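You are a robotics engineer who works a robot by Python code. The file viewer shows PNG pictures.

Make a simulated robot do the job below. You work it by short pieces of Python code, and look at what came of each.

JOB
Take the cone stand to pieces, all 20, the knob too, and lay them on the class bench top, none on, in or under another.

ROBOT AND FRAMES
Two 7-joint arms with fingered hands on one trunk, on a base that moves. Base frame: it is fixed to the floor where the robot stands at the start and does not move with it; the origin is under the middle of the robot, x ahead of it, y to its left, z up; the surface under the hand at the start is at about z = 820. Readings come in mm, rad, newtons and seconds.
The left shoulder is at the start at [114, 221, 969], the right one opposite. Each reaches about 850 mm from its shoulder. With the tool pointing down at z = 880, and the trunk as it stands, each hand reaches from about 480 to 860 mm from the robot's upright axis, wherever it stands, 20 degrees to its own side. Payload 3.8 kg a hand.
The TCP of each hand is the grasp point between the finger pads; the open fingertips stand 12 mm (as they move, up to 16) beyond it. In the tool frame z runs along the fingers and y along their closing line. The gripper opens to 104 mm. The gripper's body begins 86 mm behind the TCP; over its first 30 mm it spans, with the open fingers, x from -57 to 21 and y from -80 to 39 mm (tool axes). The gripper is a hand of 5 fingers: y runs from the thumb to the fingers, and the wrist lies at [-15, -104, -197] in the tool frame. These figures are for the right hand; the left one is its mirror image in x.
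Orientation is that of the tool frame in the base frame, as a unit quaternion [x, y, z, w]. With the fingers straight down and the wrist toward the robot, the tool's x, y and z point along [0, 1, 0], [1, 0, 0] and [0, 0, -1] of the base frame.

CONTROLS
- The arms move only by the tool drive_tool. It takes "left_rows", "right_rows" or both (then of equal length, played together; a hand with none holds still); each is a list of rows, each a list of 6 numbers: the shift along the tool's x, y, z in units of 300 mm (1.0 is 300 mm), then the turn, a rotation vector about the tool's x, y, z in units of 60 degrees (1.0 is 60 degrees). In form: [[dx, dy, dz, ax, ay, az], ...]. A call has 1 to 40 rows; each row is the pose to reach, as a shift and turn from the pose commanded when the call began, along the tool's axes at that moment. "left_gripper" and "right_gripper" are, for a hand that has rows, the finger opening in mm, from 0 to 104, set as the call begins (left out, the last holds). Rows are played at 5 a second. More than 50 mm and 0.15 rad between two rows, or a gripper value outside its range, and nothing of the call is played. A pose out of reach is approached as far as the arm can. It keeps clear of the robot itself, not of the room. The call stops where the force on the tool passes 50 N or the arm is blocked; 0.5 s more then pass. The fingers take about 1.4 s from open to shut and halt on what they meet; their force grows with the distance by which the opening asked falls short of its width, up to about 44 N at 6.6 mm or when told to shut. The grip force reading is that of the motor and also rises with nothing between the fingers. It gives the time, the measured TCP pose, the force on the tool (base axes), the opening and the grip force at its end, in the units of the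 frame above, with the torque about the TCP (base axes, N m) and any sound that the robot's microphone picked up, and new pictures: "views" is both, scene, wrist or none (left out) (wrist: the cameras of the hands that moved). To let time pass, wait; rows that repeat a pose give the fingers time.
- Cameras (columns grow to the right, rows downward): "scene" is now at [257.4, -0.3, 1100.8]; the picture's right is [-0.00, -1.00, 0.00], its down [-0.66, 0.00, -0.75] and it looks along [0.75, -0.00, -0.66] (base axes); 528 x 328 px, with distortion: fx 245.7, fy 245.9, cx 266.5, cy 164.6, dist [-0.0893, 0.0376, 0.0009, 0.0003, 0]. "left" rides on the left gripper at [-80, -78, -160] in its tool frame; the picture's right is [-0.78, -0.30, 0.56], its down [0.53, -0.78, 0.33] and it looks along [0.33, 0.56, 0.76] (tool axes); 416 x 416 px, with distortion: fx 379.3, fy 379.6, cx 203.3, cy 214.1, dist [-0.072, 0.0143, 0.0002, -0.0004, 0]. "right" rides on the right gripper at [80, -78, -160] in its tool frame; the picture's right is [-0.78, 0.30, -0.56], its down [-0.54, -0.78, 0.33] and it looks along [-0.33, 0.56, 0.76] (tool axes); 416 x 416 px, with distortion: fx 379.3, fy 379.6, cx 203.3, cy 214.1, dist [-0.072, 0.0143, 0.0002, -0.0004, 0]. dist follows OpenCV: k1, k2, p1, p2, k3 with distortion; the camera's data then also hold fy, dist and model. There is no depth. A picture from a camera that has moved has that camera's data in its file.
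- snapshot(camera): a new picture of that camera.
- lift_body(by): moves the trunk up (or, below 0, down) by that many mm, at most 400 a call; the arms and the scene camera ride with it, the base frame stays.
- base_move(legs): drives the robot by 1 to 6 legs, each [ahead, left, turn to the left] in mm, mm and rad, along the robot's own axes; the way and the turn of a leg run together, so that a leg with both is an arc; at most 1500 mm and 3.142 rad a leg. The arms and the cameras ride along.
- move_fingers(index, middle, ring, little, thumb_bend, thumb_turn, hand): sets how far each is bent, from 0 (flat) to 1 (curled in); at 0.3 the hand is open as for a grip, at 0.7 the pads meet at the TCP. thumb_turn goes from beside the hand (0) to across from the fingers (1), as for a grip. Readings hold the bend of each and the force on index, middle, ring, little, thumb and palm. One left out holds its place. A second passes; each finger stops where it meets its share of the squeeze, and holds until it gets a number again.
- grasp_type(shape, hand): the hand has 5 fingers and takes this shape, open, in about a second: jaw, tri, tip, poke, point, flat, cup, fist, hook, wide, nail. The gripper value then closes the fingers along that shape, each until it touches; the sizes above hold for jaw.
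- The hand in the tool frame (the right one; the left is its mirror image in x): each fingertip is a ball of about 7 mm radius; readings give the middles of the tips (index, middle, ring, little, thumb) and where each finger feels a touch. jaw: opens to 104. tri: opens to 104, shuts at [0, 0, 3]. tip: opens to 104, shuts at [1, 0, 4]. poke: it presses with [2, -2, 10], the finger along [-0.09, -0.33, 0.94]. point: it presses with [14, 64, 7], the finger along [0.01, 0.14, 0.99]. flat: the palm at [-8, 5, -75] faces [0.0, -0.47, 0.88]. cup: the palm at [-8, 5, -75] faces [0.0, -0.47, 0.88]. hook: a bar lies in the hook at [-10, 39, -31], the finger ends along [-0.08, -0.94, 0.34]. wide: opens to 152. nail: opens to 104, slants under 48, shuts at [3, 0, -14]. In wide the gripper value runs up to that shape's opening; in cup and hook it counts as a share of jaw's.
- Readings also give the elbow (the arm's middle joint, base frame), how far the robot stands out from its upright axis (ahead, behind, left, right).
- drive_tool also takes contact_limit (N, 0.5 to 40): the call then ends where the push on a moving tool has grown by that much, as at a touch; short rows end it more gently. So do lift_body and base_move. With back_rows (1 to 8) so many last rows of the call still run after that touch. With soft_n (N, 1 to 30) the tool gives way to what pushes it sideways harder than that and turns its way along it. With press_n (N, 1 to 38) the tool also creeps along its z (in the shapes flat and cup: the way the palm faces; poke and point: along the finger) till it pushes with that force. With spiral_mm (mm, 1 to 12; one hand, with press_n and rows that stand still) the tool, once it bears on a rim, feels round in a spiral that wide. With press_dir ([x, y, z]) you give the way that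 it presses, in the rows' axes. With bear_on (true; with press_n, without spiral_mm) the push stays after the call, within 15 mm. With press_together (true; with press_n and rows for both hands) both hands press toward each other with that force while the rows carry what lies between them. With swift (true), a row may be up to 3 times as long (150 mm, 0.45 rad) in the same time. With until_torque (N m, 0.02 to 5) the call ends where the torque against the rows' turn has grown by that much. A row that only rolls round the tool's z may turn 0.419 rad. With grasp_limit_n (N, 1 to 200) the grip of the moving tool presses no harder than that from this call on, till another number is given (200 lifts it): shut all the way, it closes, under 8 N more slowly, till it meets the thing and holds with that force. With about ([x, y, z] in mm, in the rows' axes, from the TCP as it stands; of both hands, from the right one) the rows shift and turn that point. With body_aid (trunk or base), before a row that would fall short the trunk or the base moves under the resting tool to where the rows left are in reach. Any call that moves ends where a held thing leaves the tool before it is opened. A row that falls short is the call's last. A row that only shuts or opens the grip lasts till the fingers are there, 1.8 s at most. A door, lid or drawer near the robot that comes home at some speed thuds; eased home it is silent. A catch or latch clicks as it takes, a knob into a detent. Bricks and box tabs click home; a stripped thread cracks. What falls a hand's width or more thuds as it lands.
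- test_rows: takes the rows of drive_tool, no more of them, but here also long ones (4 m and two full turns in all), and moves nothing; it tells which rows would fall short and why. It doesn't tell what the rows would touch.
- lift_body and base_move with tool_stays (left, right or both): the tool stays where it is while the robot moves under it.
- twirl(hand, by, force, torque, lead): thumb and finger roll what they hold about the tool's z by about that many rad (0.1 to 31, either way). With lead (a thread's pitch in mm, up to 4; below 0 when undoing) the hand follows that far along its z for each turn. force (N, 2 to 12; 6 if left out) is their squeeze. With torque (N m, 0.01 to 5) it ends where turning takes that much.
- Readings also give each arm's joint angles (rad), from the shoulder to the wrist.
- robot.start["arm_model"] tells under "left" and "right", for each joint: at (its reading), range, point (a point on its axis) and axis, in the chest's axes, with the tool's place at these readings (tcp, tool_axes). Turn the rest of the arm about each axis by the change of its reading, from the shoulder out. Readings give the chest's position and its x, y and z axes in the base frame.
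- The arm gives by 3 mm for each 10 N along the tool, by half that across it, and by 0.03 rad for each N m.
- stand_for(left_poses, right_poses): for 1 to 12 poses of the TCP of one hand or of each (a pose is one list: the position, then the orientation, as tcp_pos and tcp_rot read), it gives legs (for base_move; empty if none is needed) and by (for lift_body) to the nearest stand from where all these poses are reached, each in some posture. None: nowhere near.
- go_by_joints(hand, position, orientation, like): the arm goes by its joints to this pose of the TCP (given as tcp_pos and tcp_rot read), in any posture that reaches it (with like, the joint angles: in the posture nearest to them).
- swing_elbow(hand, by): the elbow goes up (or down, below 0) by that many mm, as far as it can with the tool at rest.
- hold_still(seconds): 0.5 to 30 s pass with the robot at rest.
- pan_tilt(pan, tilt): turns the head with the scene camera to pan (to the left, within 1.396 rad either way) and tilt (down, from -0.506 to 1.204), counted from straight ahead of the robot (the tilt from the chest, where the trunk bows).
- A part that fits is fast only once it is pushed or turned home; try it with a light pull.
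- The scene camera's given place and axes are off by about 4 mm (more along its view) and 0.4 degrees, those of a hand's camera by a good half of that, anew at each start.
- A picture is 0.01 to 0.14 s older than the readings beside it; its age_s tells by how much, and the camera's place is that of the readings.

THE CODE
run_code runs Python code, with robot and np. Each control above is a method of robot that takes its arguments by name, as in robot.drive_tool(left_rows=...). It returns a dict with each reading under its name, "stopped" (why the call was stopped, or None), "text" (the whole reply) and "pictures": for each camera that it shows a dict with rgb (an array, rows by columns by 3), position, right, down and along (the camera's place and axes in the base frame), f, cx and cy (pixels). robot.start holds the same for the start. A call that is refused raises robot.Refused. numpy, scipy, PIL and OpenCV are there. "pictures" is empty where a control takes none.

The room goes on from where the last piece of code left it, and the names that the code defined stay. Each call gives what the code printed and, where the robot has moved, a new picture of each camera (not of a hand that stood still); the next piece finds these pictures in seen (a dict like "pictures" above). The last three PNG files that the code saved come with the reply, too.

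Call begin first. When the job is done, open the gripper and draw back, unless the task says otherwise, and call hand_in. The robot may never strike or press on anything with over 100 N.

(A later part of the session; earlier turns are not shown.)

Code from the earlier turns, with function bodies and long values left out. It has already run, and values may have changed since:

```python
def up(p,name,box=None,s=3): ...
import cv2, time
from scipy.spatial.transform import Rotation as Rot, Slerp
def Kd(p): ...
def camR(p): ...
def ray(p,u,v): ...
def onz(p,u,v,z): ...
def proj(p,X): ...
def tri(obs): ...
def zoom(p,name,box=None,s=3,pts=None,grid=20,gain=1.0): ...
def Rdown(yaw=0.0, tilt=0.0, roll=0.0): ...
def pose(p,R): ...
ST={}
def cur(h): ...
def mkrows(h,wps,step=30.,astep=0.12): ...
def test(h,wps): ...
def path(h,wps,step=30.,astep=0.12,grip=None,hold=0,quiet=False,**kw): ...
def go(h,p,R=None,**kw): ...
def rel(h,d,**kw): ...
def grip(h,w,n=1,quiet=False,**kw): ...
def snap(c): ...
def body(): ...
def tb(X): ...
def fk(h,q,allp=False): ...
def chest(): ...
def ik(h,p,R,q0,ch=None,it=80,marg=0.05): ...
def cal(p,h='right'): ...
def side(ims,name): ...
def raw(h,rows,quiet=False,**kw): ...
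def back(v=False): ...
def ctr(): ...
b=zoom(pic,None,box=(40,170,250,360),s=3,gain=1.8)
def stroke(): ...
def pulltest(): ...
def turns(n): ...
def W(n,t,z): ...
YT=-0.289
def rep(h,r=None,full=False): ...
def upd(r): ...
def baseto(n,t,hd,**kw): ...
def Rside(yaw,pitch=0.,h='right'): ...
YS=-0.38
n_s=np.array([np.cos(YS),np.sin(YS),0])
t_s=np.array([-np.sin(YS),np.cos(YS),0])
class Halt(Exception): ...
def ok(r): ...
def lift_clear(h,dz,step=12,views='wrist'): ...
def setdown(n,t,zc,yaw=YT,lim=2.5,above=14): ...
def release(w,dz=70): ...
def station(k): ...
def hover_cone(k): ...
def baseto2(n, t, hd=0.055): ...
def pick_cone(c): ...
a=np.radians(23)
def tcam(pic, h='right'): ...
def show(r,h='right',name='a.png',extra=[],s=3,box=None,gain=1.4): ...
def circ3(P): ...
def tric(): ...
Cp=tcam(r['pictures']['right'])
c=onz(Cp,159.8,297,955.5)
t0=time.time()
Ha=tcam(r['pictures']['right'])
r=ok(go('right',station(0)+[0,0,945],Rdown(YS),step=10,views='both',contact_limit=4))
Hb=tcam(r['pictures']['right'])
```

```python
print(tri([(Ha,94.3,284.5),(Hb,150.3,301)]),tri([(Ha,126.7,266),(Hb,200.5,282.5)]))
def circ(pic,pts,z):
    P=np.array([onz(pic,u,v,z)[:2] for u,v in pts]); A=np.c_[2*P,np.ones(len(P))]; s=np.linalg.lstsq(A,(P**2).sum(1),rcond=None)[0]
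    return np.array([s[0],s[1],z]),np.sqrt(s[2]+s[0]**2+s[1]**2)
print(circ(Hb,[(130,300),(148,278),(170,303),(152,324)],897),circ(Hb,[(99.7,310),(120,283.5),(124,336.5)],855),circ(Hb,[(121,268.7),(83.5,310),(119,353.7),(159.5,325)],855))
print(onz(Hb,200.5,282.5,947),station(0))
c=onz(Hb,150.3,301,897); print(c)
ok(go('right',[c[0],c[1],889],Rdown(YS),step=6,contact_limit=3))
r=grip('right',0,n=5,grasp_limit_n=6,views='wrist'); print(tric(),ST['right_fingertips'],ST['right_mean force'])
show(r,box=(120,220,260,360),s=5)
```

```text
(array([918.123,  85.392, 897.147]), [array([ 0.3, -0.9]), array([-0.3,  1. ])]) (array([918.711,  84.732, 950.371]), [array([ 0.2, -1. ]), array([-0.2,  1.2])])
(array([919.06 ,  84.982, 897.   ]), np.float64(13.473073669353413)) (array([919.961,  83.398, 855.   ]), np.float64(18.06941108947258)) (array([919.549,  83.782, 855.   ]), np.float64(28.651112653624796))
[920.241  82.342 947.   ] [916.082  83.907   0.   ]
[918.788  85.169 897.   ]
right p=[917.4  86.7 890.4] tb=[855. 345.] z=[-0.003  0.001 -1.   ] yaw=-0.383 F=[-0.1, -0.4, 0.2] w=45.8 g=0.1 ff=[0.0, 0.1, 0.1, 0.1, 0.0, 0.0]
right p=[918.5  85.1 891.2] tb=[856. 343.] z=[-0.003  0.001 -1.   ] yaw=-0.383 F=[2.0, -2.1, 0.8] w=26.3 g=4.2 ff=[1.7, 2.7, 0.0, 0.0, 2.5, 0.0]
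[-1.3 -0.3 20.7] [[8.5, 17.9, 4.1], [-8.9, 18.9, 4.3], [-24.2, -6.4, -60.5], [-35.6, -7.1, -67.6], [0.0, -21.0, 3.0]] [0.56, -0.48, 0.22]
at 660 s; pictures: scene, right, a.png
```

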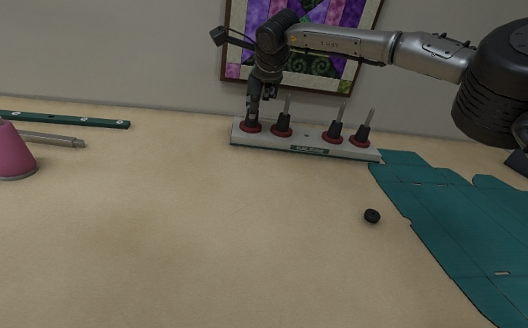

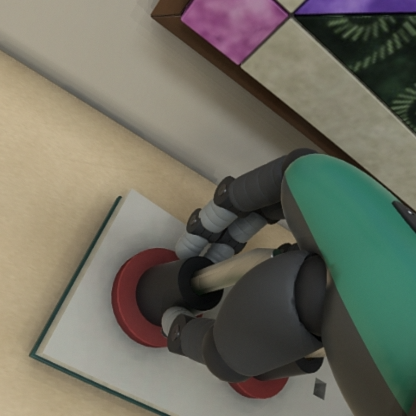

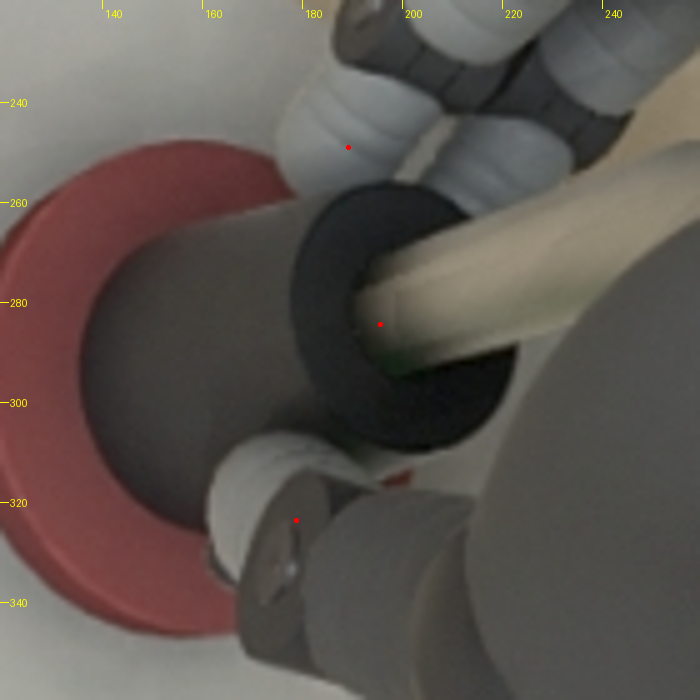

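```python
r=grip('right',22,n=4,grasp_limit_n=22); print(tric(),ST['right_mean force'])
r=ok(rel('right',[0,0,14],step=2,contact_limit=4,hold=2,views='both')); print(tric(),ST['right_mean force'])
a=zoom(r['pictures']['scene'],None,box=(220,70,300,150),s=7,gain=1.5)
b=zoom(r['pictures']['right'],None,box=(90,220,250,380),s=3.5,gain=1.5); side([a,b],'a.png')
```

```text
right p=[918.7  85.3 891.4] tb=[856. 344.] z=[-0.003  0.001 -1.   ] yaw=-0.383 F=[1.8, -0.8, 1.4] w=23.8 g=8.6 ff=[3.5, 5.5, 0.1, 0.0, 7.0, 0.1]
[-1.2  0.5 19.9] [1.47, -0.64, 0.6]
right p=[918.7  85.6 900.6] tb=[856. 344.] z=[ 0.  0. -1.] yaw=-0.383 F=[2.5, -1.3, 0.9] w=23.9 g=9.1 ff=[4.0, 6.5, 0.0, 0.1, 7.2, 0.0] STOPPED: stopped in row 8 (right hand): the force on the tool changed by as much as was asked; the commanded pose now l
Traceback (most recent call last):
  File "code63", line 3, in <module>
    r=ok(rel('right',[0,0,14],step=2,contact_limit=4,hold=2,views='both')); print(tric(),ST['right_mean force'])
  File "code41", line 4, in ok
    if r.get('stopped'): raise Halt(r['stopped'])
                         ^^^^^^^^^^^^^^^^^^^^^^^^
Halt: stopped in row 8 (right hand): the force on the tool changed by as much as was asked; the commanded pose now lies on the row's line, as far along as the tool got
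at 663 s; pictures: scene, right
```

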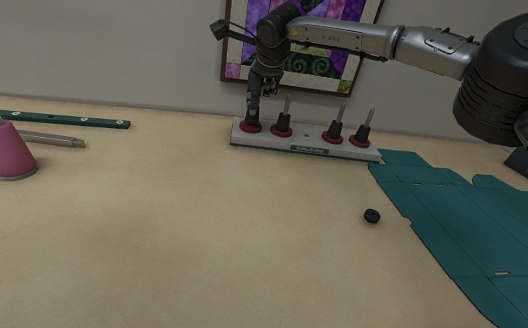

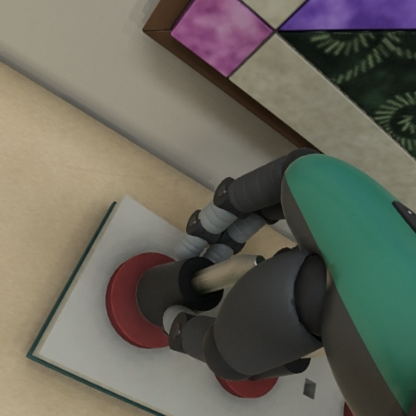

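```python
def relb(h,d,n=1,hold=3,**kw):
    R=cur(h)[1]; dt=R.T@np.array(d,float)
    rows=[[*(dt*(i+1)/n),0,0,0] for i in range(n)]; rows+=[rows[-1]]*hold
    return raw(h,rows,quiet=True,**kw)
def mf(h='right'): return np.array(ST[h+'_mean force'])
def centre(h='right',n=4,tol=0.6,k=0.45,v=True):
    relb(h,[0,0,0],hold=2)
    for i in range(n):
        f=mf(h)
        if v: print('  f',f)
        if np.hypot(*f[:2])<tol: break
        d=np.r_[np.clip(k*f[:2],-1.5,1.5),0]; relb(h,d)
def slide_up(ztop,dz=8,lim=5,k=0.4):
    while cur('right')[0][2]<ztop-2:
        f=mf(); d=np.r_[np.clip(k*f[:2]*(np.hypot(*f[:2])>0.4),-1.2,1.2),dz]
        r=relb('right',d,n=max(1,int(dz/3)),hold=3,contact_limit=lim)
        if r['stopped']: relb('right',[0,0,0],hold=2)
        print(ST['right_tcp_pos'],mf(),ST['right_width'],ST['right_grasp_force'],'STOP' if r['stopped'] else '',r.get('heard',''))
        if mf()[2]<-3 or ST['right_grasp_force']<2 or (r['stopped'] and 'left the tool' in r['stopped']): raise Halt('check')
centre()
r=grip('right',19,n=4,grasp_limit_n=22); print(tric(),mf())
centre()
slide_up(935)
sc=snap('scene'); pic=snap('right')
side([zoom(sc,None,box=(220,60,300,150),s=7,gain=1.5),zoom(pic,None,box=(60,200,250,380),s=3.5,gain=1.5)],'a.png')
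```

```text
f [ 2.35 -0.67  0.66]
  f [ 0.68 -0.15  0.12]
  f [ 0.49 -0.14 -0.09]
right p=[918.7  86.4 900.6] tb=[856. 345.] z=[-0.003  0.001 -1.   ] yaw=-0.383 F=[-0.1, -0.4, 0.3] w=23.0 g=15.5 ff=[5.7, 9.2, 0.0, 0.1, 14.3, 0.0]
[-2.   0.2 19. ] [-0.13  0.02 -0.11]
  f [-0.06  0.16  0.26]
[919.0, 84.4, 907.3] [ 0.   -0.33 -0.01] 23.0 15.2  
[919.7, 84.5, 917.9] [ 0.15 -0.22 -0.04] 23.0 15.6  
[920.1, 84.9, 924.1] [-0.18 -0.06 -0.12] 23.0 15.4  
[920.0, 84.5, 932.2] [-0.11 -0.26  0.03] 23.0 15.5  
[917.7, 85.7, 940.2] [ 0.3   0.35 -0.2 ] 22.1 13.9
at 675 s; pictures: scene, right, a.png
```

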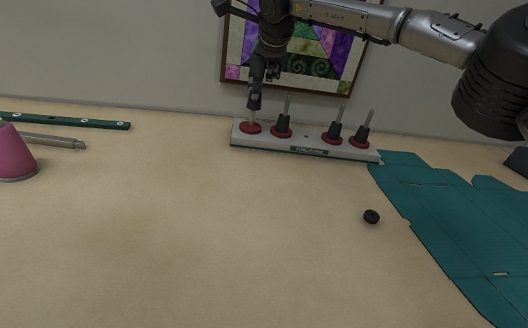

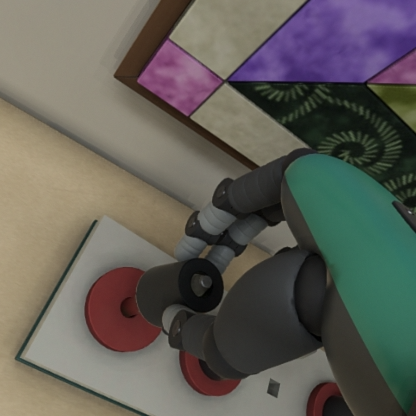

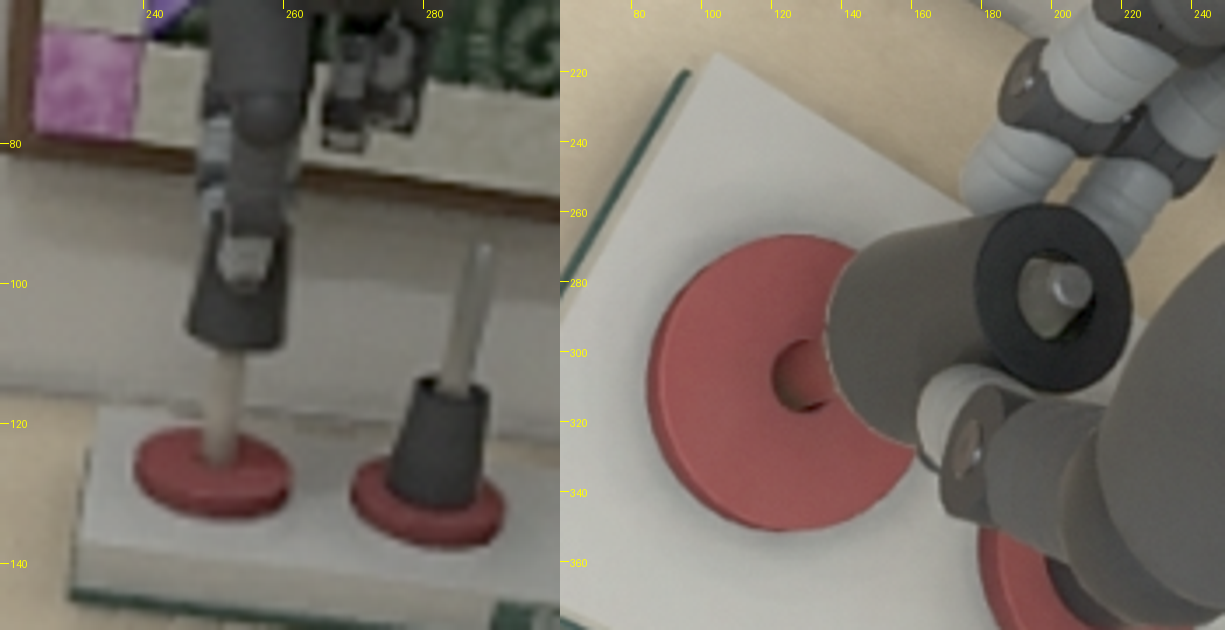

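```python
t0=time.time()
slide_up(985,dz=12)
ok(rel('right',[0,0,1002-cur('right')[0][2]],step=6,contact_limit=4,quiet=True))
def carry(n,t,zc,zlow=25,yaw=YT,nfront=735,step=8):
    p=cur('right')[0]; t1=tb(p)[1]
    ok(go('right',W(nfront,t1,p[2]),None,step=step,quiet=True))
    ok(go('right',W(nfront-10,t1,zc+zlow),Rdown(yaw),step=step,quiet=True))
    d=np.linalg.norm(W(n,t,0)[:2]-cur('right')[0][:2])
    ok(go('right',W(n,t,zc+zlow),Rdown(yaw),step=max(step,d/38),quiet=True))
    ok(go('right',W(n,t,zc+8),Rdown(yaw),step=5,quiet=True,contact_limit=3))
    r=rel('right',[0,0,-15],step=1.5,contact_limit=2.2,views='both'); return r
r=carry(600,520,855,zlow=15)
show(r,s=2); print(time.time()-t0)
```

```text
[919.4, 86.2, 952.0] [ 1.64 -0.73 -0.56] 22.1 14.3  
[919.2, 85.7, 964.8] [-0.13 -0.08  0.04] 21.7 12.5  
[920.3, 85.5, 977.1] [ 0.04 -0.02 -0.03] 21.9 14.9  
[919.2, 84.6, 988.4] [ 0.03 -0.24  0.27] 21.9 14.1  
right p=[725.  326.3 853.7] tb=[602. 519.] z=[ 0.001  0.006 -1.   ] yaw=-0.287 F=[0.2, -0.4, 1.4] w=21.9 g=19.2 ff=[5.8, 13.1, 0.0, 0.0, 17.8, 0.0] STOPPED: stopped in row 8 (right hand): the force on the tool changed by as much as was asked; the commanded pose now l
65.29960656166077
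at 700 s; pictures: scene, right, a.png
```

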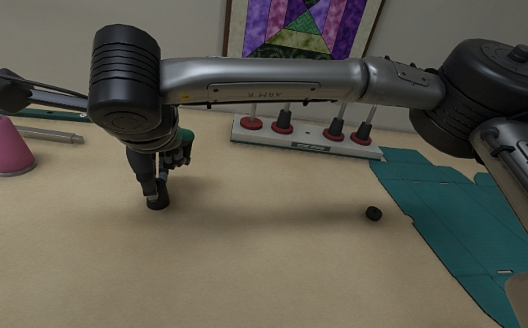

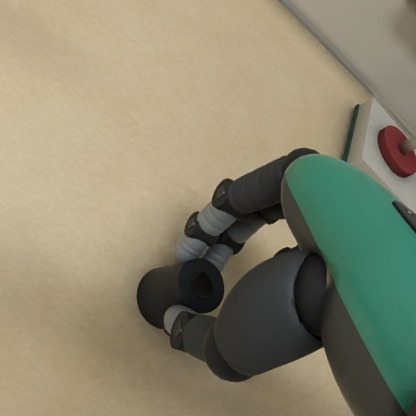

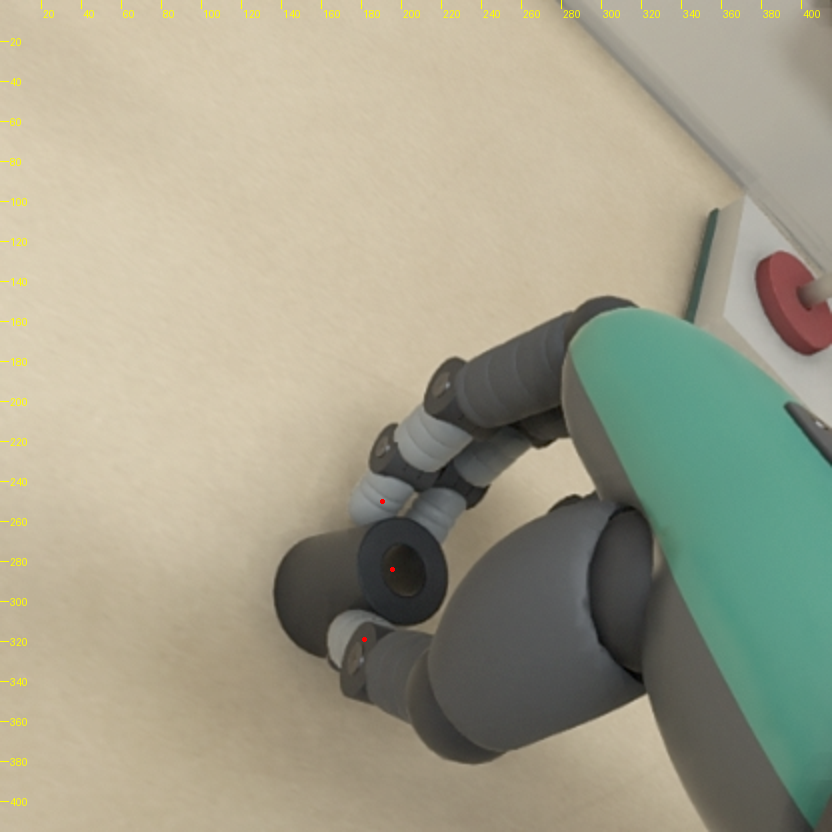

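```python
SP={0:np.array([919,85,0.]),1:np.array([889,11,0.]),2:np.array([837,-118,0.]),3:np.array([807,-193,0.])}
def hover(k,z=945,w=46):
    p=cur('right')[0]
    ok(path('right',[(np.r_[p[:2],max(p[2],930)],None),(W(740,tb(SP[k])[1],985),Rdown(YS)),(SP[k]+[0,0,985],None)],grip=w,quiet=True))
    r=ok(go('right',SP[k]+[0,0,z],Rdown(YS),step=8,views='both',contact_limit=4))
    H=tcam(r['pictures']['right']); zoom(H,'a.png',box=(80,240,220,360),s=7,gain=1.6,grid=10,pts=[SP[k]+[0,0,897],SP[k]+[0,0,949]]); return H
r=release(46,55); zoom(r['pictures']['right'],'b.png',s=1.2)
H=hover(1)
```

```text
right p=[888.7  11.9 943.1] tb=[849. 265.] z=[ 0.007 -0.003 -1.   ] yaw=-0.384 F=[0.6, 0.3, -0.4] w=46.6 g=0.1 ff=[0.1, 0.1, 0.0, 0.1, 0.0, 0.0]
at 709 s; pictures: scene, right, b.png, a.png
```

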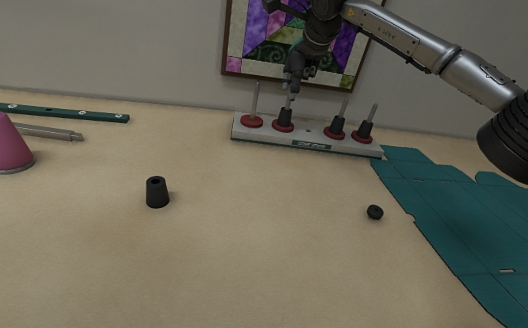

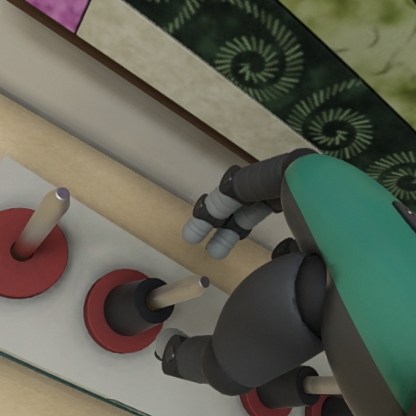

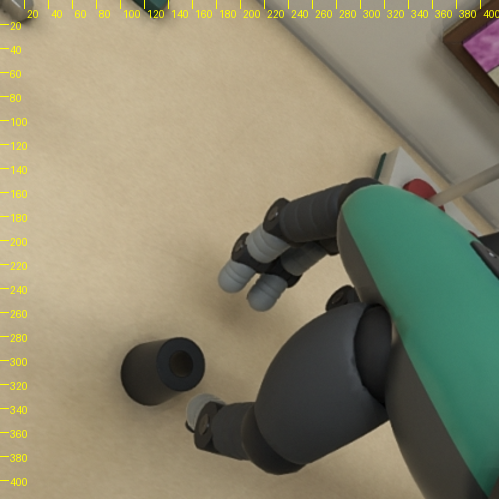

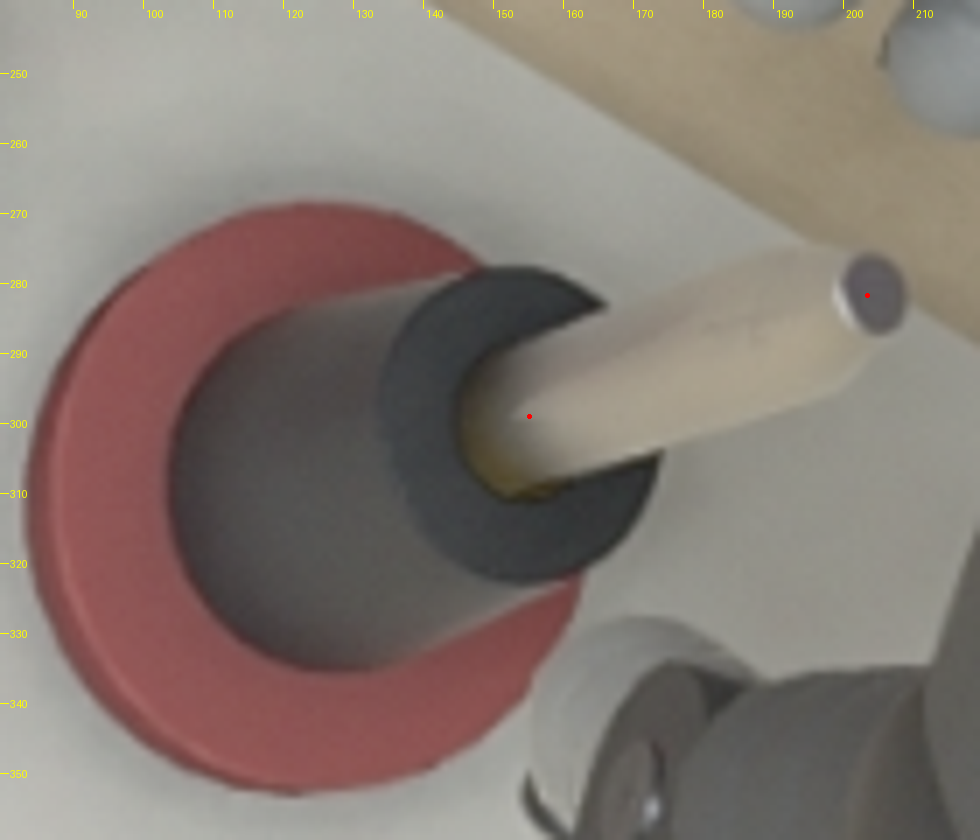

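```python
t0=time.time()
def pick_holder(c):
    ok(go('right',[c[0],c[1],889],Rdown(YS),step=6,contact_limit=3,quiet=True))
    grip('right',0,n=5,grasp_limit_n=6,quiet=True); centre(n=3,v=False)
    grip('right',19,n=4,grasp_limit_n=22); centre(n=3,v=False); print(tric(),mf())
    if not 20<ST['right_width']<27: raise Halt('width')
    z0=cur('right')[0][2]
    slide_up(z0+8,dz=5); slide_up(985,dz=12)
    r=ok(rel('right',[0,0,1002-cur('right')[0][2]],step=6,contact_limit=4,quiet=True,views='scene'))
    return z0-36.5,r
c=onz(H,153.8,300.2,897); print(c)
zc,r=pick_holder(c); a=zoom(r['pictures']['scene'],None,box=(220,40,400,170),s=3,gain=1.5)
r=carry(600,445,zc,zlow=15)
if not r['stopped']: raise Halt('no contact')
r=release(46,55); side([a,zoom(r['pictures']['right'],None,s=1)],'b.png')
H=hover(2); print(time.time()-t0)
```

```text
[888.215  11.909 897.   ]
right p=[888.6  12.6 888.5] tb=[848. 265.] z=[ 0.006  0.002 -1.   ] yaw=-0.375 F=[0.1, -1.0, 1.2] w=22.4 g=22.3 ff=[10.1, 10.7, 0.1, 0.0, 20.2, 0.1]
[-2.7  1.5 19.9] [-0.07  0.47  0.65]
[888.0, 12.0, 895.1] [-0.12  0.14 -0.02] 21.3 18.1  
[887.5, 12.3, 905.7] [ 0.49 -0.15  0.15] 21.7 18.1  
[887.1, 11.7, 918.0] [ 0.76 -0.12 -0.23] 21.7 17.8  
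[889.2, 10.9, 930.1] [-1.38  0.1  -0.55] 21.7 17.7  
[887.8, 11.4, 942.6] [0.48 0.13 0.14] 21.7 17.9  
[888.5, 12.3, 954.0] [-0.01 -0.41  0.05] 21.7 18.0  
[888.9, 11.8, 965.9] [-0.69  0.71 -0.35] 21.7 18.2  
[888.8, 13.4, 978.1] [ 0.39 -0.25  0.09] 21.7 17.3  
[888.3, 10.1, 988.8] [ 0.35  0.18 -0.37] 22.1 19.1  
right p=[703.3 253.9 853.4] tb=[602. 444.] z=[ 0.003  0.002 -1.   ] yaw=-0.288 F=[-0.2, -0.8, -0.6] w=21.6 g=17.4 ff=[7.3, 8.2, 0.0, 0.0, 15.6, 0.0] STOPPED: stopped in row 7 (right hand): the force on the tool changed by as much as was asked; the commanded pose now l
right p=[ 838.5 -118.1  945.9] tb=[837. 126.] z=[ 0.001  0.003 -1.   ] yaw=-0.377 F=[0.0, 0.6, 0.2] w=46.4 g=0.1 ff=[0.1, 0.1, 0.0, 0.1, 0.0, 0.0]
146.51555347442627
at 759 s; pictures: scene, right, b.png, a.png
```

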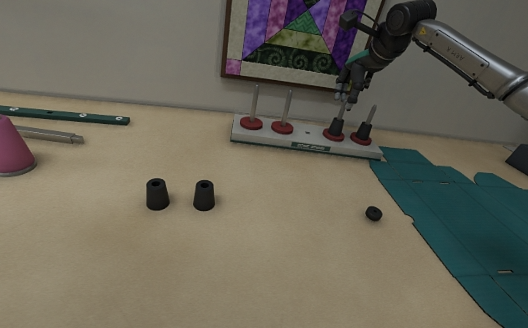

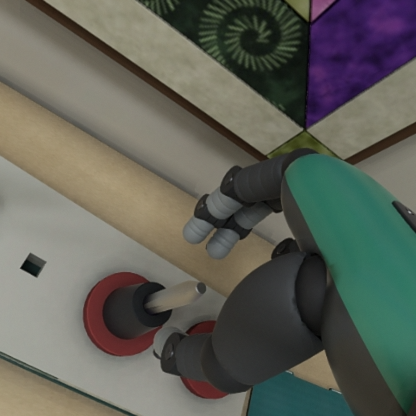

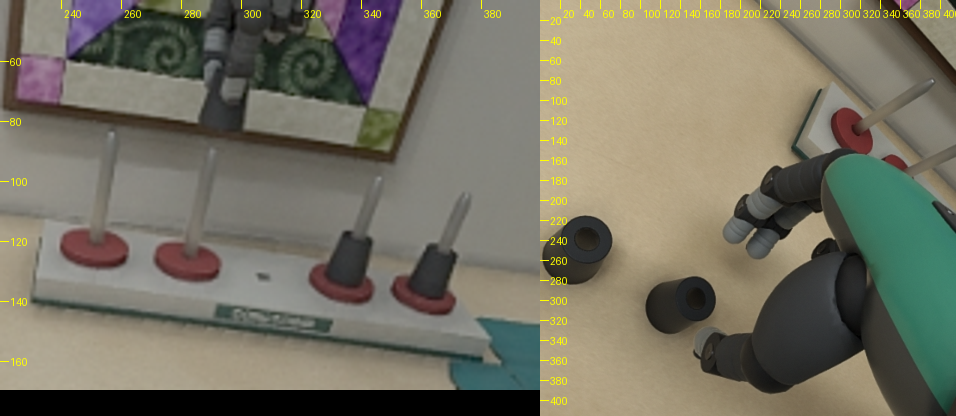

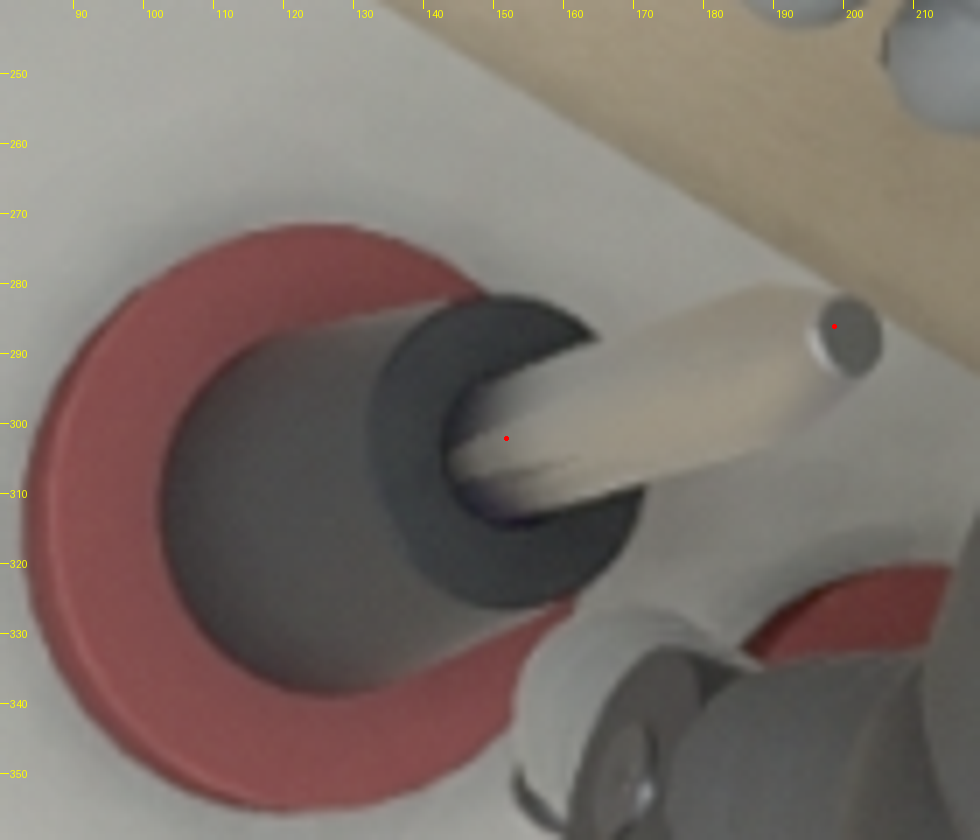

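```python
t0=time.time()
def carry(n,t,zc,zlow=25,yaw=YT,nfront=735,step=8):
    p=cur('right')[0]; t1=max(tb(p)[1],120)
    ok(go('right',W(nfront,t1,p[2]),None,step=step,quiet=True))
    ok(go('right',W(nfront-15,t1,zc+zlow),Rdown(yaw),step=step,quiet=True))
    d=np.linalg.norm(W(n,t,0)[:2]-cur('right')[0][:2])
    ok(go('right',W(n,t,zc+zlow),Rdown(yaw),step=max(step,d/38),quiet=True))
    ok(go('right',W(n,t,zc+8),Rdown(yaw),step=5,quiet=True,contact_limit=3))
    r=rel('right',[0,0,-15],step=1.5,contact_limit=2.2,views='both'); return r
c=onz(H,151.8,304,897); print(c)
zc,r=pick_holder(c); a=zoom(r['pictures']['scene'],None,box=(220,40,400,170),s=3,gain=1.5)
r=carry(600,370,zc,zlow=15)
if not r['stopped']: raise Halt('no contact')
r=release(46,55); side([a,zoom(r['pictures']['right'],None,s=1)],'b.png')
H=hover(3); print(time.time()-t0)
```

```text
[ 835.89  -117.986  897.   ]
right p=[ 836.7 -121.   888.9] tb=[837. 122.] z=[ 0.002  0.001 -1.   ] yaw=-0.383 F=[0.3, 0.8, 0.1] w=21.3 g=13.9 ff=[5.9, 5.9, 0.1, 0.0, 10.3, 0.0]
[ 0.6 -0.  19.7] [ 0.39 -0.11  0.62]
[836.4, -119.8, 892.0] [ 0.9  -0.36 -0.83] 21.2 14.6  
[836.3, -119.6, 898.6] [ 0.94 -1.43 -0.67] 21.2 15.6  
[835.5, -120.9, 909.6] [ 0.75 -1.59 -0.73] 21.2 15.2  
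[836.0, -119.7, 922.8] [-0.87  0.12 -0.11] 21.3 15.8  
[835.4, -119.8, 935.8] [ 0.17 -0.09 -0.21] 21.3 15.8  
[836.2, -119.9, 947.8] [-0.3  -0.24 -0.51] 21.3 15.6  
[835.0, -119.1, 960.3] [ 0.24 -0.27 -0.71] 21.3 15.8  
[835.0, -118.9, 971.4] [ 0.29 -0.33 -0.34] 21.0 15.3  
[836.9, -119.8, 983.3] [-0.08  0.11 -0.34] 20.9 13.4  
right p=[680.9 185.1 854.3] tb=[600. 371.] z=[-0.003  0.01  -1.   ] yaw=-0.289 F=[-0.2, 0.0, 1.8] w=21.3 g=10.9 ff=[7.2, 7.0, 0.1, 0.1, 11.2, 0.0] STOPPED: stopped in row 7 (right hand): the force on the tool changed by as much as was asked; the commanded pose now l
right p=[ 807.8 -192.5  945.2] tb=[829.  46.] z=[ 0.001 -0.004 -1.   ] yaw=-0.384 F=[0.6, -0.2, 0.4] w=45.4 g=0.0 ff=[0.1, 0.1, 0.0, 0.0, 0.0, 0.0]
125.0115077495575
at 808 s; pictures: scene, right, b.png, a.png
```

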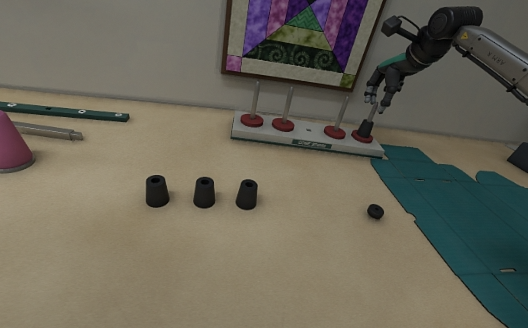

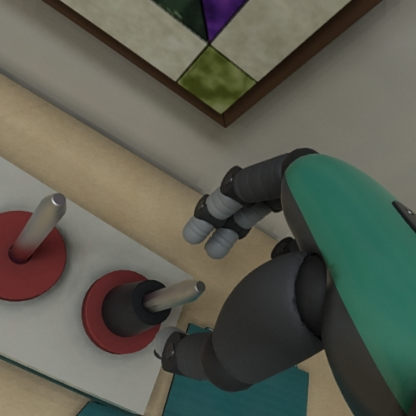

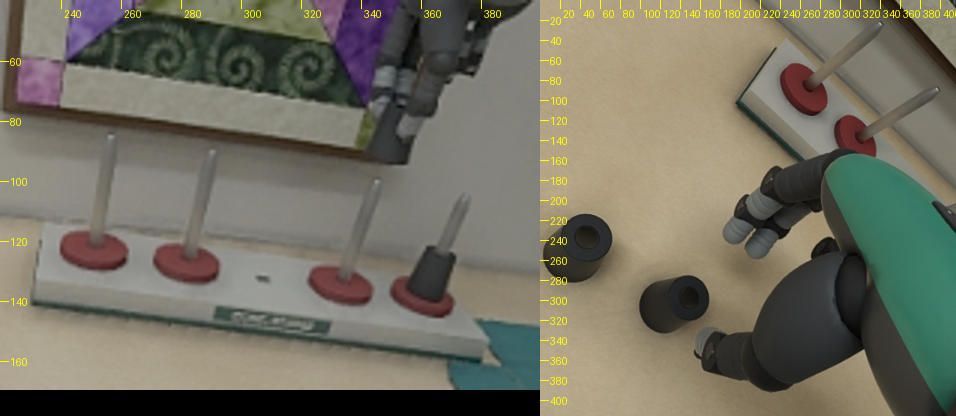

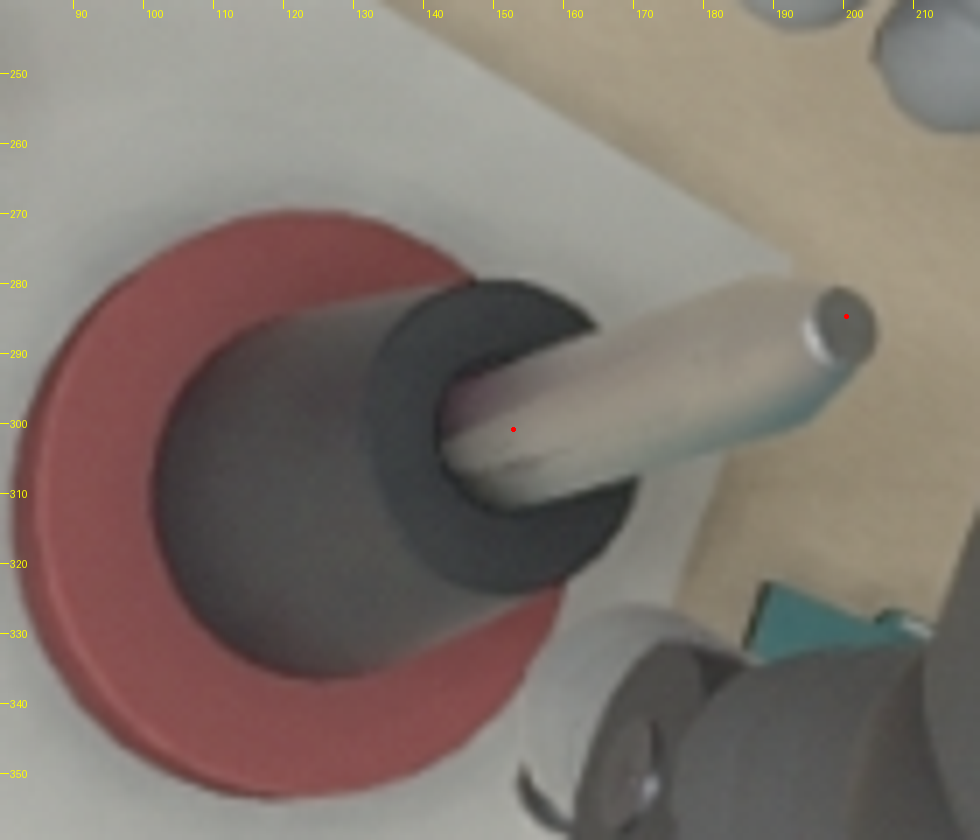

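```python
t0=time.time()
c=onz(H,151,302,897); print(c)
zc,r=pick_holder(c); a=zoom(r['pictures']['scene'],None,box=(220,40,400,170),s=3,gain=1.5)
r=carry(600,295,zc,zlow=15)
if not r['stopped']: raise Halt('no contact')
r=release(46,55); side([a,zoom(r['pictures']['right'],None,s=1)],'b.png')
ok(go('right',W(730,330,1000),Rdown(YS),grip=36)); rep('right',full=True)
PIT=np.radians(12)
def Rlay(yaw,pit=PIT):
    R=Rdown(yaw); return R@Rot.from_euler('y',-pit).as_matrix()
print(Rlay(YT), Rlay(YT).T@np.array([-np.sin(YT),np.cos(YT),0]), Rside(YS,PIT).T@np.array([0,0,1.]))
for k in range(4):
    g=SP[k]+[0,0,920]
    print(k,test('right',[(g-70*n_s+[0,0,60],Rside(YS,PIT)),(g-60*n_s,None),(g,None),(g+[0,0,50],None)])['text'].split('\n')[0])
print(time.time()-t0)
```

```text
[ 806.209 -191.791  897.   ]
right p=[ 806.1 -191.2  890.4] tb=[827.  46.] z=[ 0.001 -0.004 -1.   ] yaw=-0.384 F=[0.7, 0.0, 0.6] w=22.0 g=12.6 ff=[5.2, 7.4, 0.1, 0.1, 12.4, 0.0]
[-1.5  0.4 19.4] [ 0.42 -0.11  0.26]
[804.5, -192.2, 894.7] [-0.13  0.25  0.04] 22.3 14.3  
[806.3, -190.7, 899.9] [ 0.11 -0.13 -0.09] 22.3 14.4  
[806.4, -192.2, 912.7] [-0.31  1.36 -0.73] 22.3 14.5  
[806.0, -192.5, 923.3] [-0.68  0.59 -0.14] 22.1 14.4  
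[805.7, -190.8, 935.0] [ 0.07 -0.16 -0.11] 22.1 13.8  
[805.7, -191.8, 948.1] [-0.18  0.39  0.17] 22.0 13.7  
[806.6, -191.6, 959.8] [-0.49 -0.24 -0.33] 22.0 14.1  
[805.4, -191.9, 972.4] [ 0.31 -0.24 -0.14] 22.0 14.4  
[805.8, -191.8, 982.8] [ 0.29 -0.07 -0.18] 22.0 14.4  
[805.1, -191.3, 995.9] [-0.26  0.37  0.13] 22.0 14.7  
right p=[ 749.3 -107.2 1002.8] tb=[749. 111.] z=[-0.001  0.009 -1.   ] yaw=-0.375 F=[0.1, -1.3, -1.0] w=20.2 g=0.1 ff=[0.0, 0.0, 0.0, 0.0, 0.1, 0.1] STOPPED: stopped in row 15 (right hand): the held thing left the tool; the commanded pose is now the measured one | heard: thud
Traceback (most recent call last):
  File "code69", line 5, in <module>
    r=carry(600,295,zc,zlow=15)
  File "code68", line 5, in carry
    ok(go('right',W(nfront,t1,p[2]),None,step=step,quiet=True))
    ~~^^^^^^^^^^^^^^^^^^^^^^^^^^^^^^^^^^^^^^^^^^^^^^^^^^^^^^^^^
  File "code41", line 4, in ok
    if r.get('stopped'): raise Halt(r['stopped'])
                         ^^^^^^^^^^^^^^^^^^^^^^^^
Halt: stopped in row 15 (right hand): the held thing left the tool; the commanded pose is now the measured one
at 835 s; pictures: scene, right
```

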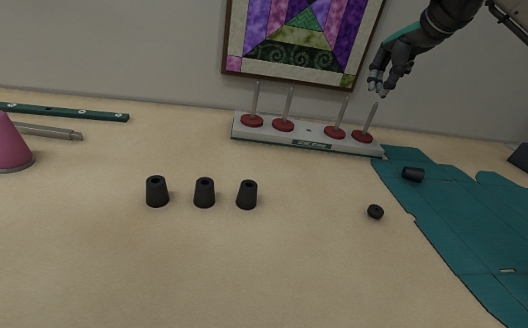

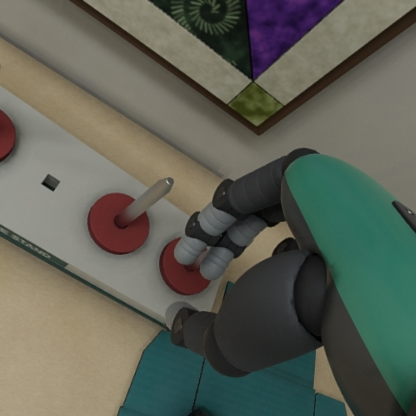

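```python
rep('right',full=True)
s1=snap('scene'); upd(robot.hold_still(seconds=2)); s2=snap('scene')
side([zoom(s1,None,box=(360,135,450,225),s=6,gain=1.5,grid=10),zoom(s2,None,box=(360,135,450,225),s=6,gain=1.5,grid=10)],'b.png')
hp=onz(s2,413,174.5,838); print(tb(hp))
r=ok(go('right',[hp[0],hp[1],1000],Rdown(YT),grip=60))
r=ok(go('right',[hp[0],hp[1],910],Rdown(YT),views='both')); rep('right',full=True)
H=tcam(r['pictures']['right']); zoom(H,'a.png',s=3,gain=1.6)
```

```text
right p=[ 749.3 -107.2 1002.8] tb=[749. 111.] z=[-0.001  0.009 -1.   ] yaw=-0.375 F=[0.1, -1.3, -1.0] w=20.2 g=0.1 ff=[0.0, 0.0, 0.0, 0.0, 0.1, 0.1]
   q [-0.396, 1.785, 1.272, 1.545, -1.759, 1.525, -2.606] elbow [362.7, -124.3, 1038.9] T [-0.04, -0.01, 0.02] tips [[8.9, 16.3, 3.8], [-8.4, 17.1, 3.6], [-25.3, -7.0, -54.9], [-35.4, -8.3, -61.7], [0.0, -18.0, 3.2]] touch None
[679. -24. 838.]
right p=[ 644.5 -217.7 1001.7] tb=[680. -25.] z=[-0.    -0.003 -1.   ] yaw=-0.287 F=[0.3, 0.6, -1.1] w=58.9 g=0.0 ff=[0.0, 0.0, 0.0, 0.1, 0.0, 0.0]
right p=[ 642.8 -216.   908.3] tb=[678. -24.] z=[ 0.001 -0.004 -1.   ] yaw=-0.287 F=[-1.0, 0.5, 0.5] w=58.9 g=0.1 ff=[0.0, 0.0, 0.1, 0.1, 0.1, 0.1]
right p=[ 642.8 -216.   908.3] tb=[678. -24.] z=[ 0.001 -0.004 -1.   ] yaw=-0.287 F=[-1.0, 0.5, 0.5] w=58.9 g=0.1 ff=[0.0, 0.0, 0.1, 0.1, 0.1, 0.1]
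   q [1.306, 2.009, -0.826, 1.714, -1.4, 1.052, -2.976] elbow [221.0, -122.9, 1058.2] T [-0.04, -0.01, 0.01] tips [[8.7, 37.2, 4.1], [-8.6, 36.4, 4.4], [-25.3, -7.0, -54.9], [-35.4, -8.3, -61.7], [-0.4, -38.4, 2.9]] touch None
at 841 s; pictures: scene, right, b.png, a.png
```

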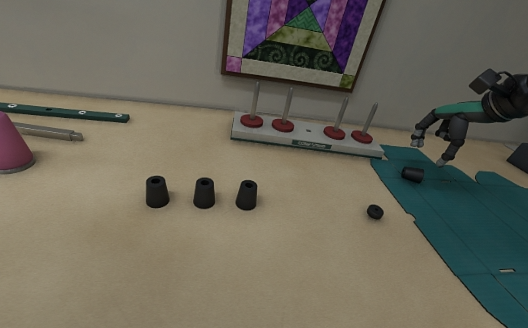

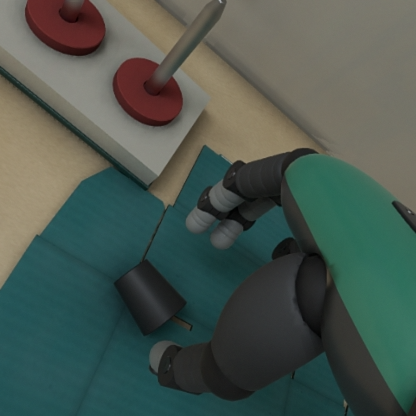

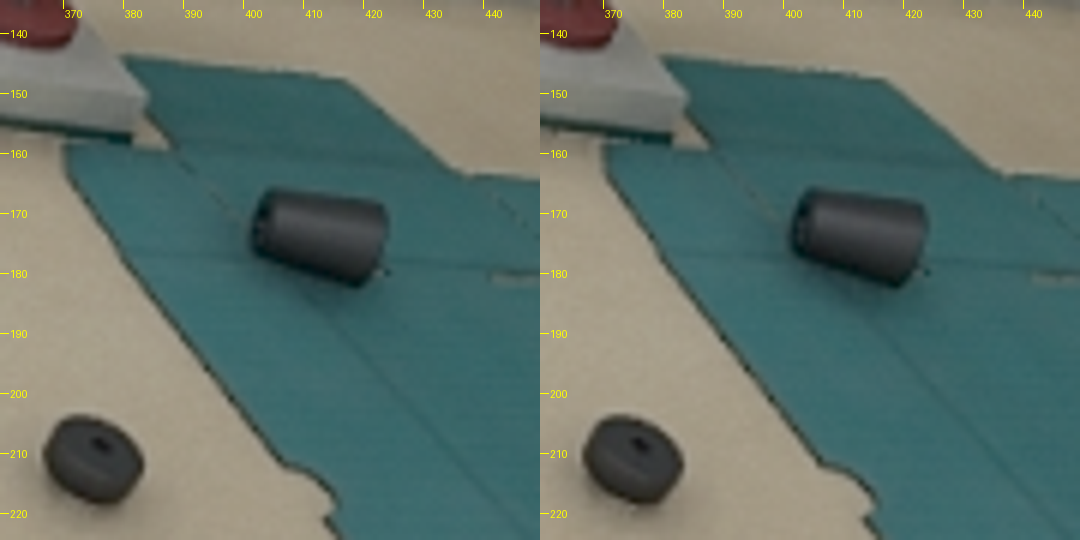

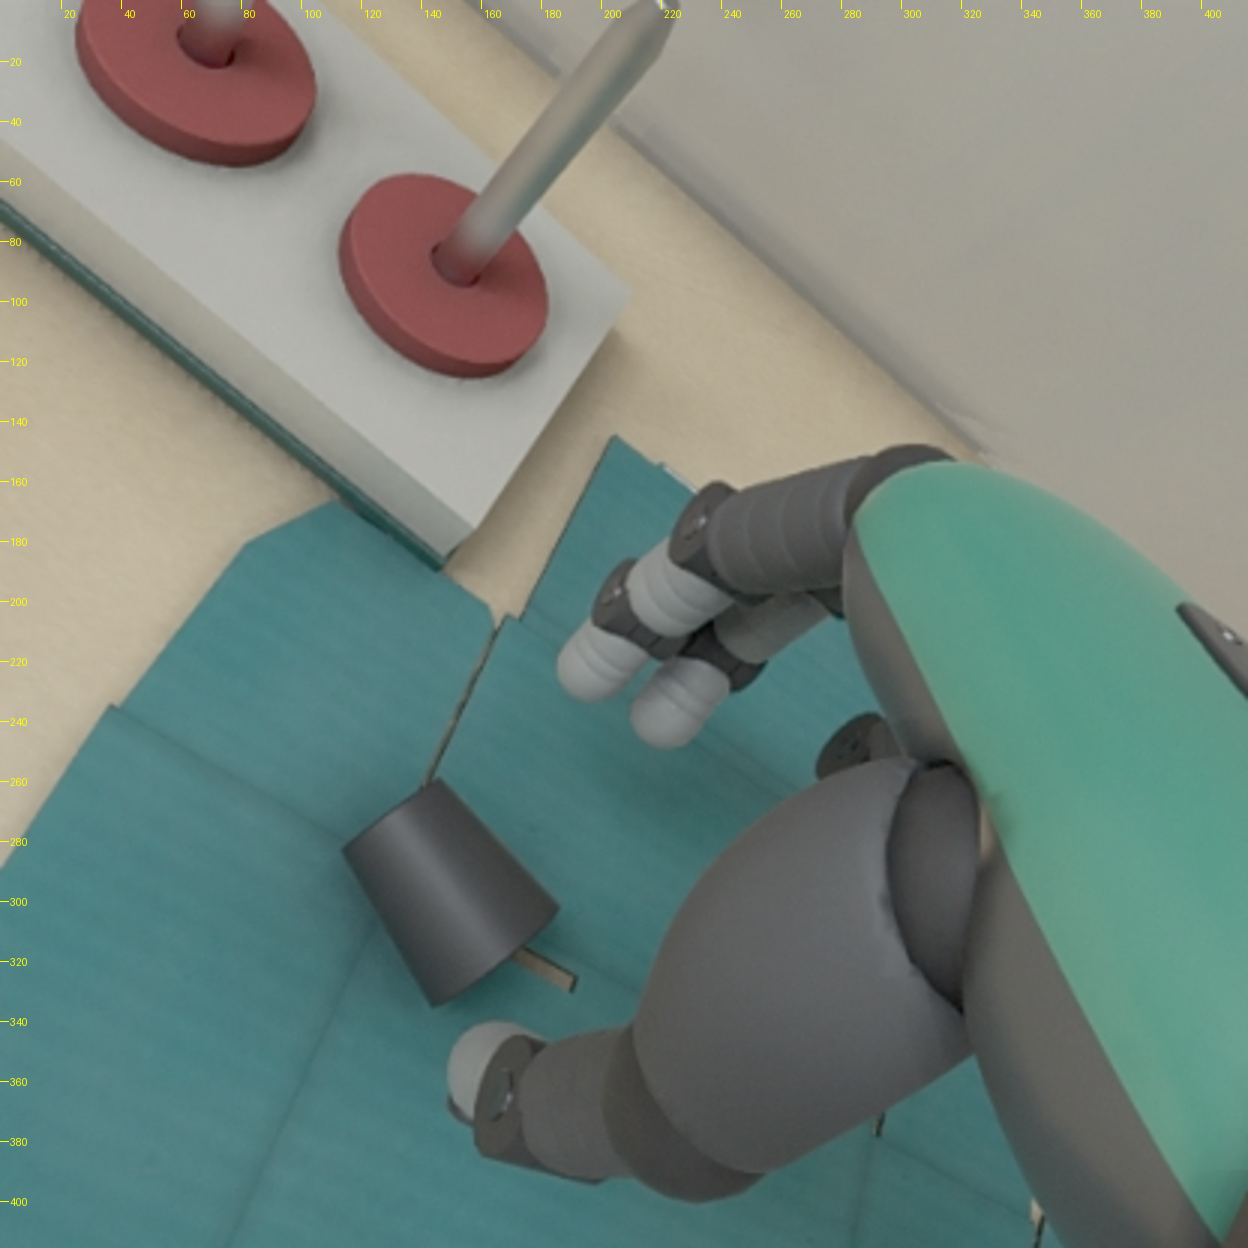

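```python
a_=onz(H,129.5,271,835.5); b_=onz(H,164.5,318.5,840); print(a_,b_,np.linalg.norm(a_-b_),np.linalg.norm(onz(H,186,302,840)-onz(H,143.5,335,840)))
d=a_-b_; yh=np.arctan2(d[1],d[0])-np.pi/2; mid=(a_+b_)/2; print(yh,tb(mid))
print(test('right',[(mid+[0,0,40],Rdown(yh)),(mid+[0,0,3],None)])['text'].split('\n')[0])
r=ok(go('right',mid+[0,0,30],Rdown(yh),step=12,grip=54,views='wrist')); rep('right',full=True)
H2=tcam(r['pictures']['right']); show(r,box=(110,220,250,360),s=6,extra=[a_,b_])
```

```text
[ 664.532 -208.591  835.5  ] [ 637.032 -236.313  840.   ] 39.30629498098692 39.53818971855673
-0.7813891202240791 [687. -28. 838.]
every row is in reach
right p=[ 650.5 -222.3  868.9] tb=[687. -28.] z=[ 0.006  0.007 -1.   ] yaw=-0.787 F=[-0.9, -0.4, 0.3] w=52.5 g=0.1 ff=[0.1, 0.1, 0.0, 0.0, 0.0, 0.0]
right p=[ 650.5 -222.3  868.9] tb=[687. -28.] z=[ 0.006  0.007 -1.   ] yaw=-0.787 F=[-0.9, -0.4, 0.3] w=52.5 g=0.1 ff=[0.1, 0.1, 0.0, 0.0, 0.0, 0.0]
   q [1.143, 1.995, -0.784, 1.815, -1.756, 1.089, -2.244] elbow [234.2, -123.3, 1066.2] T [0.02, -0.01, 0.02] tips [[9.1, 33.7, 3.3], [-9.1, 33.8, 3.3], [-25.3, -7.0, -54.9], [-35.4, -8.3, -61.7], [0.0, -35.1, 3.3]] touch None
at 843 s; pictures: scene, right, a.png
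```

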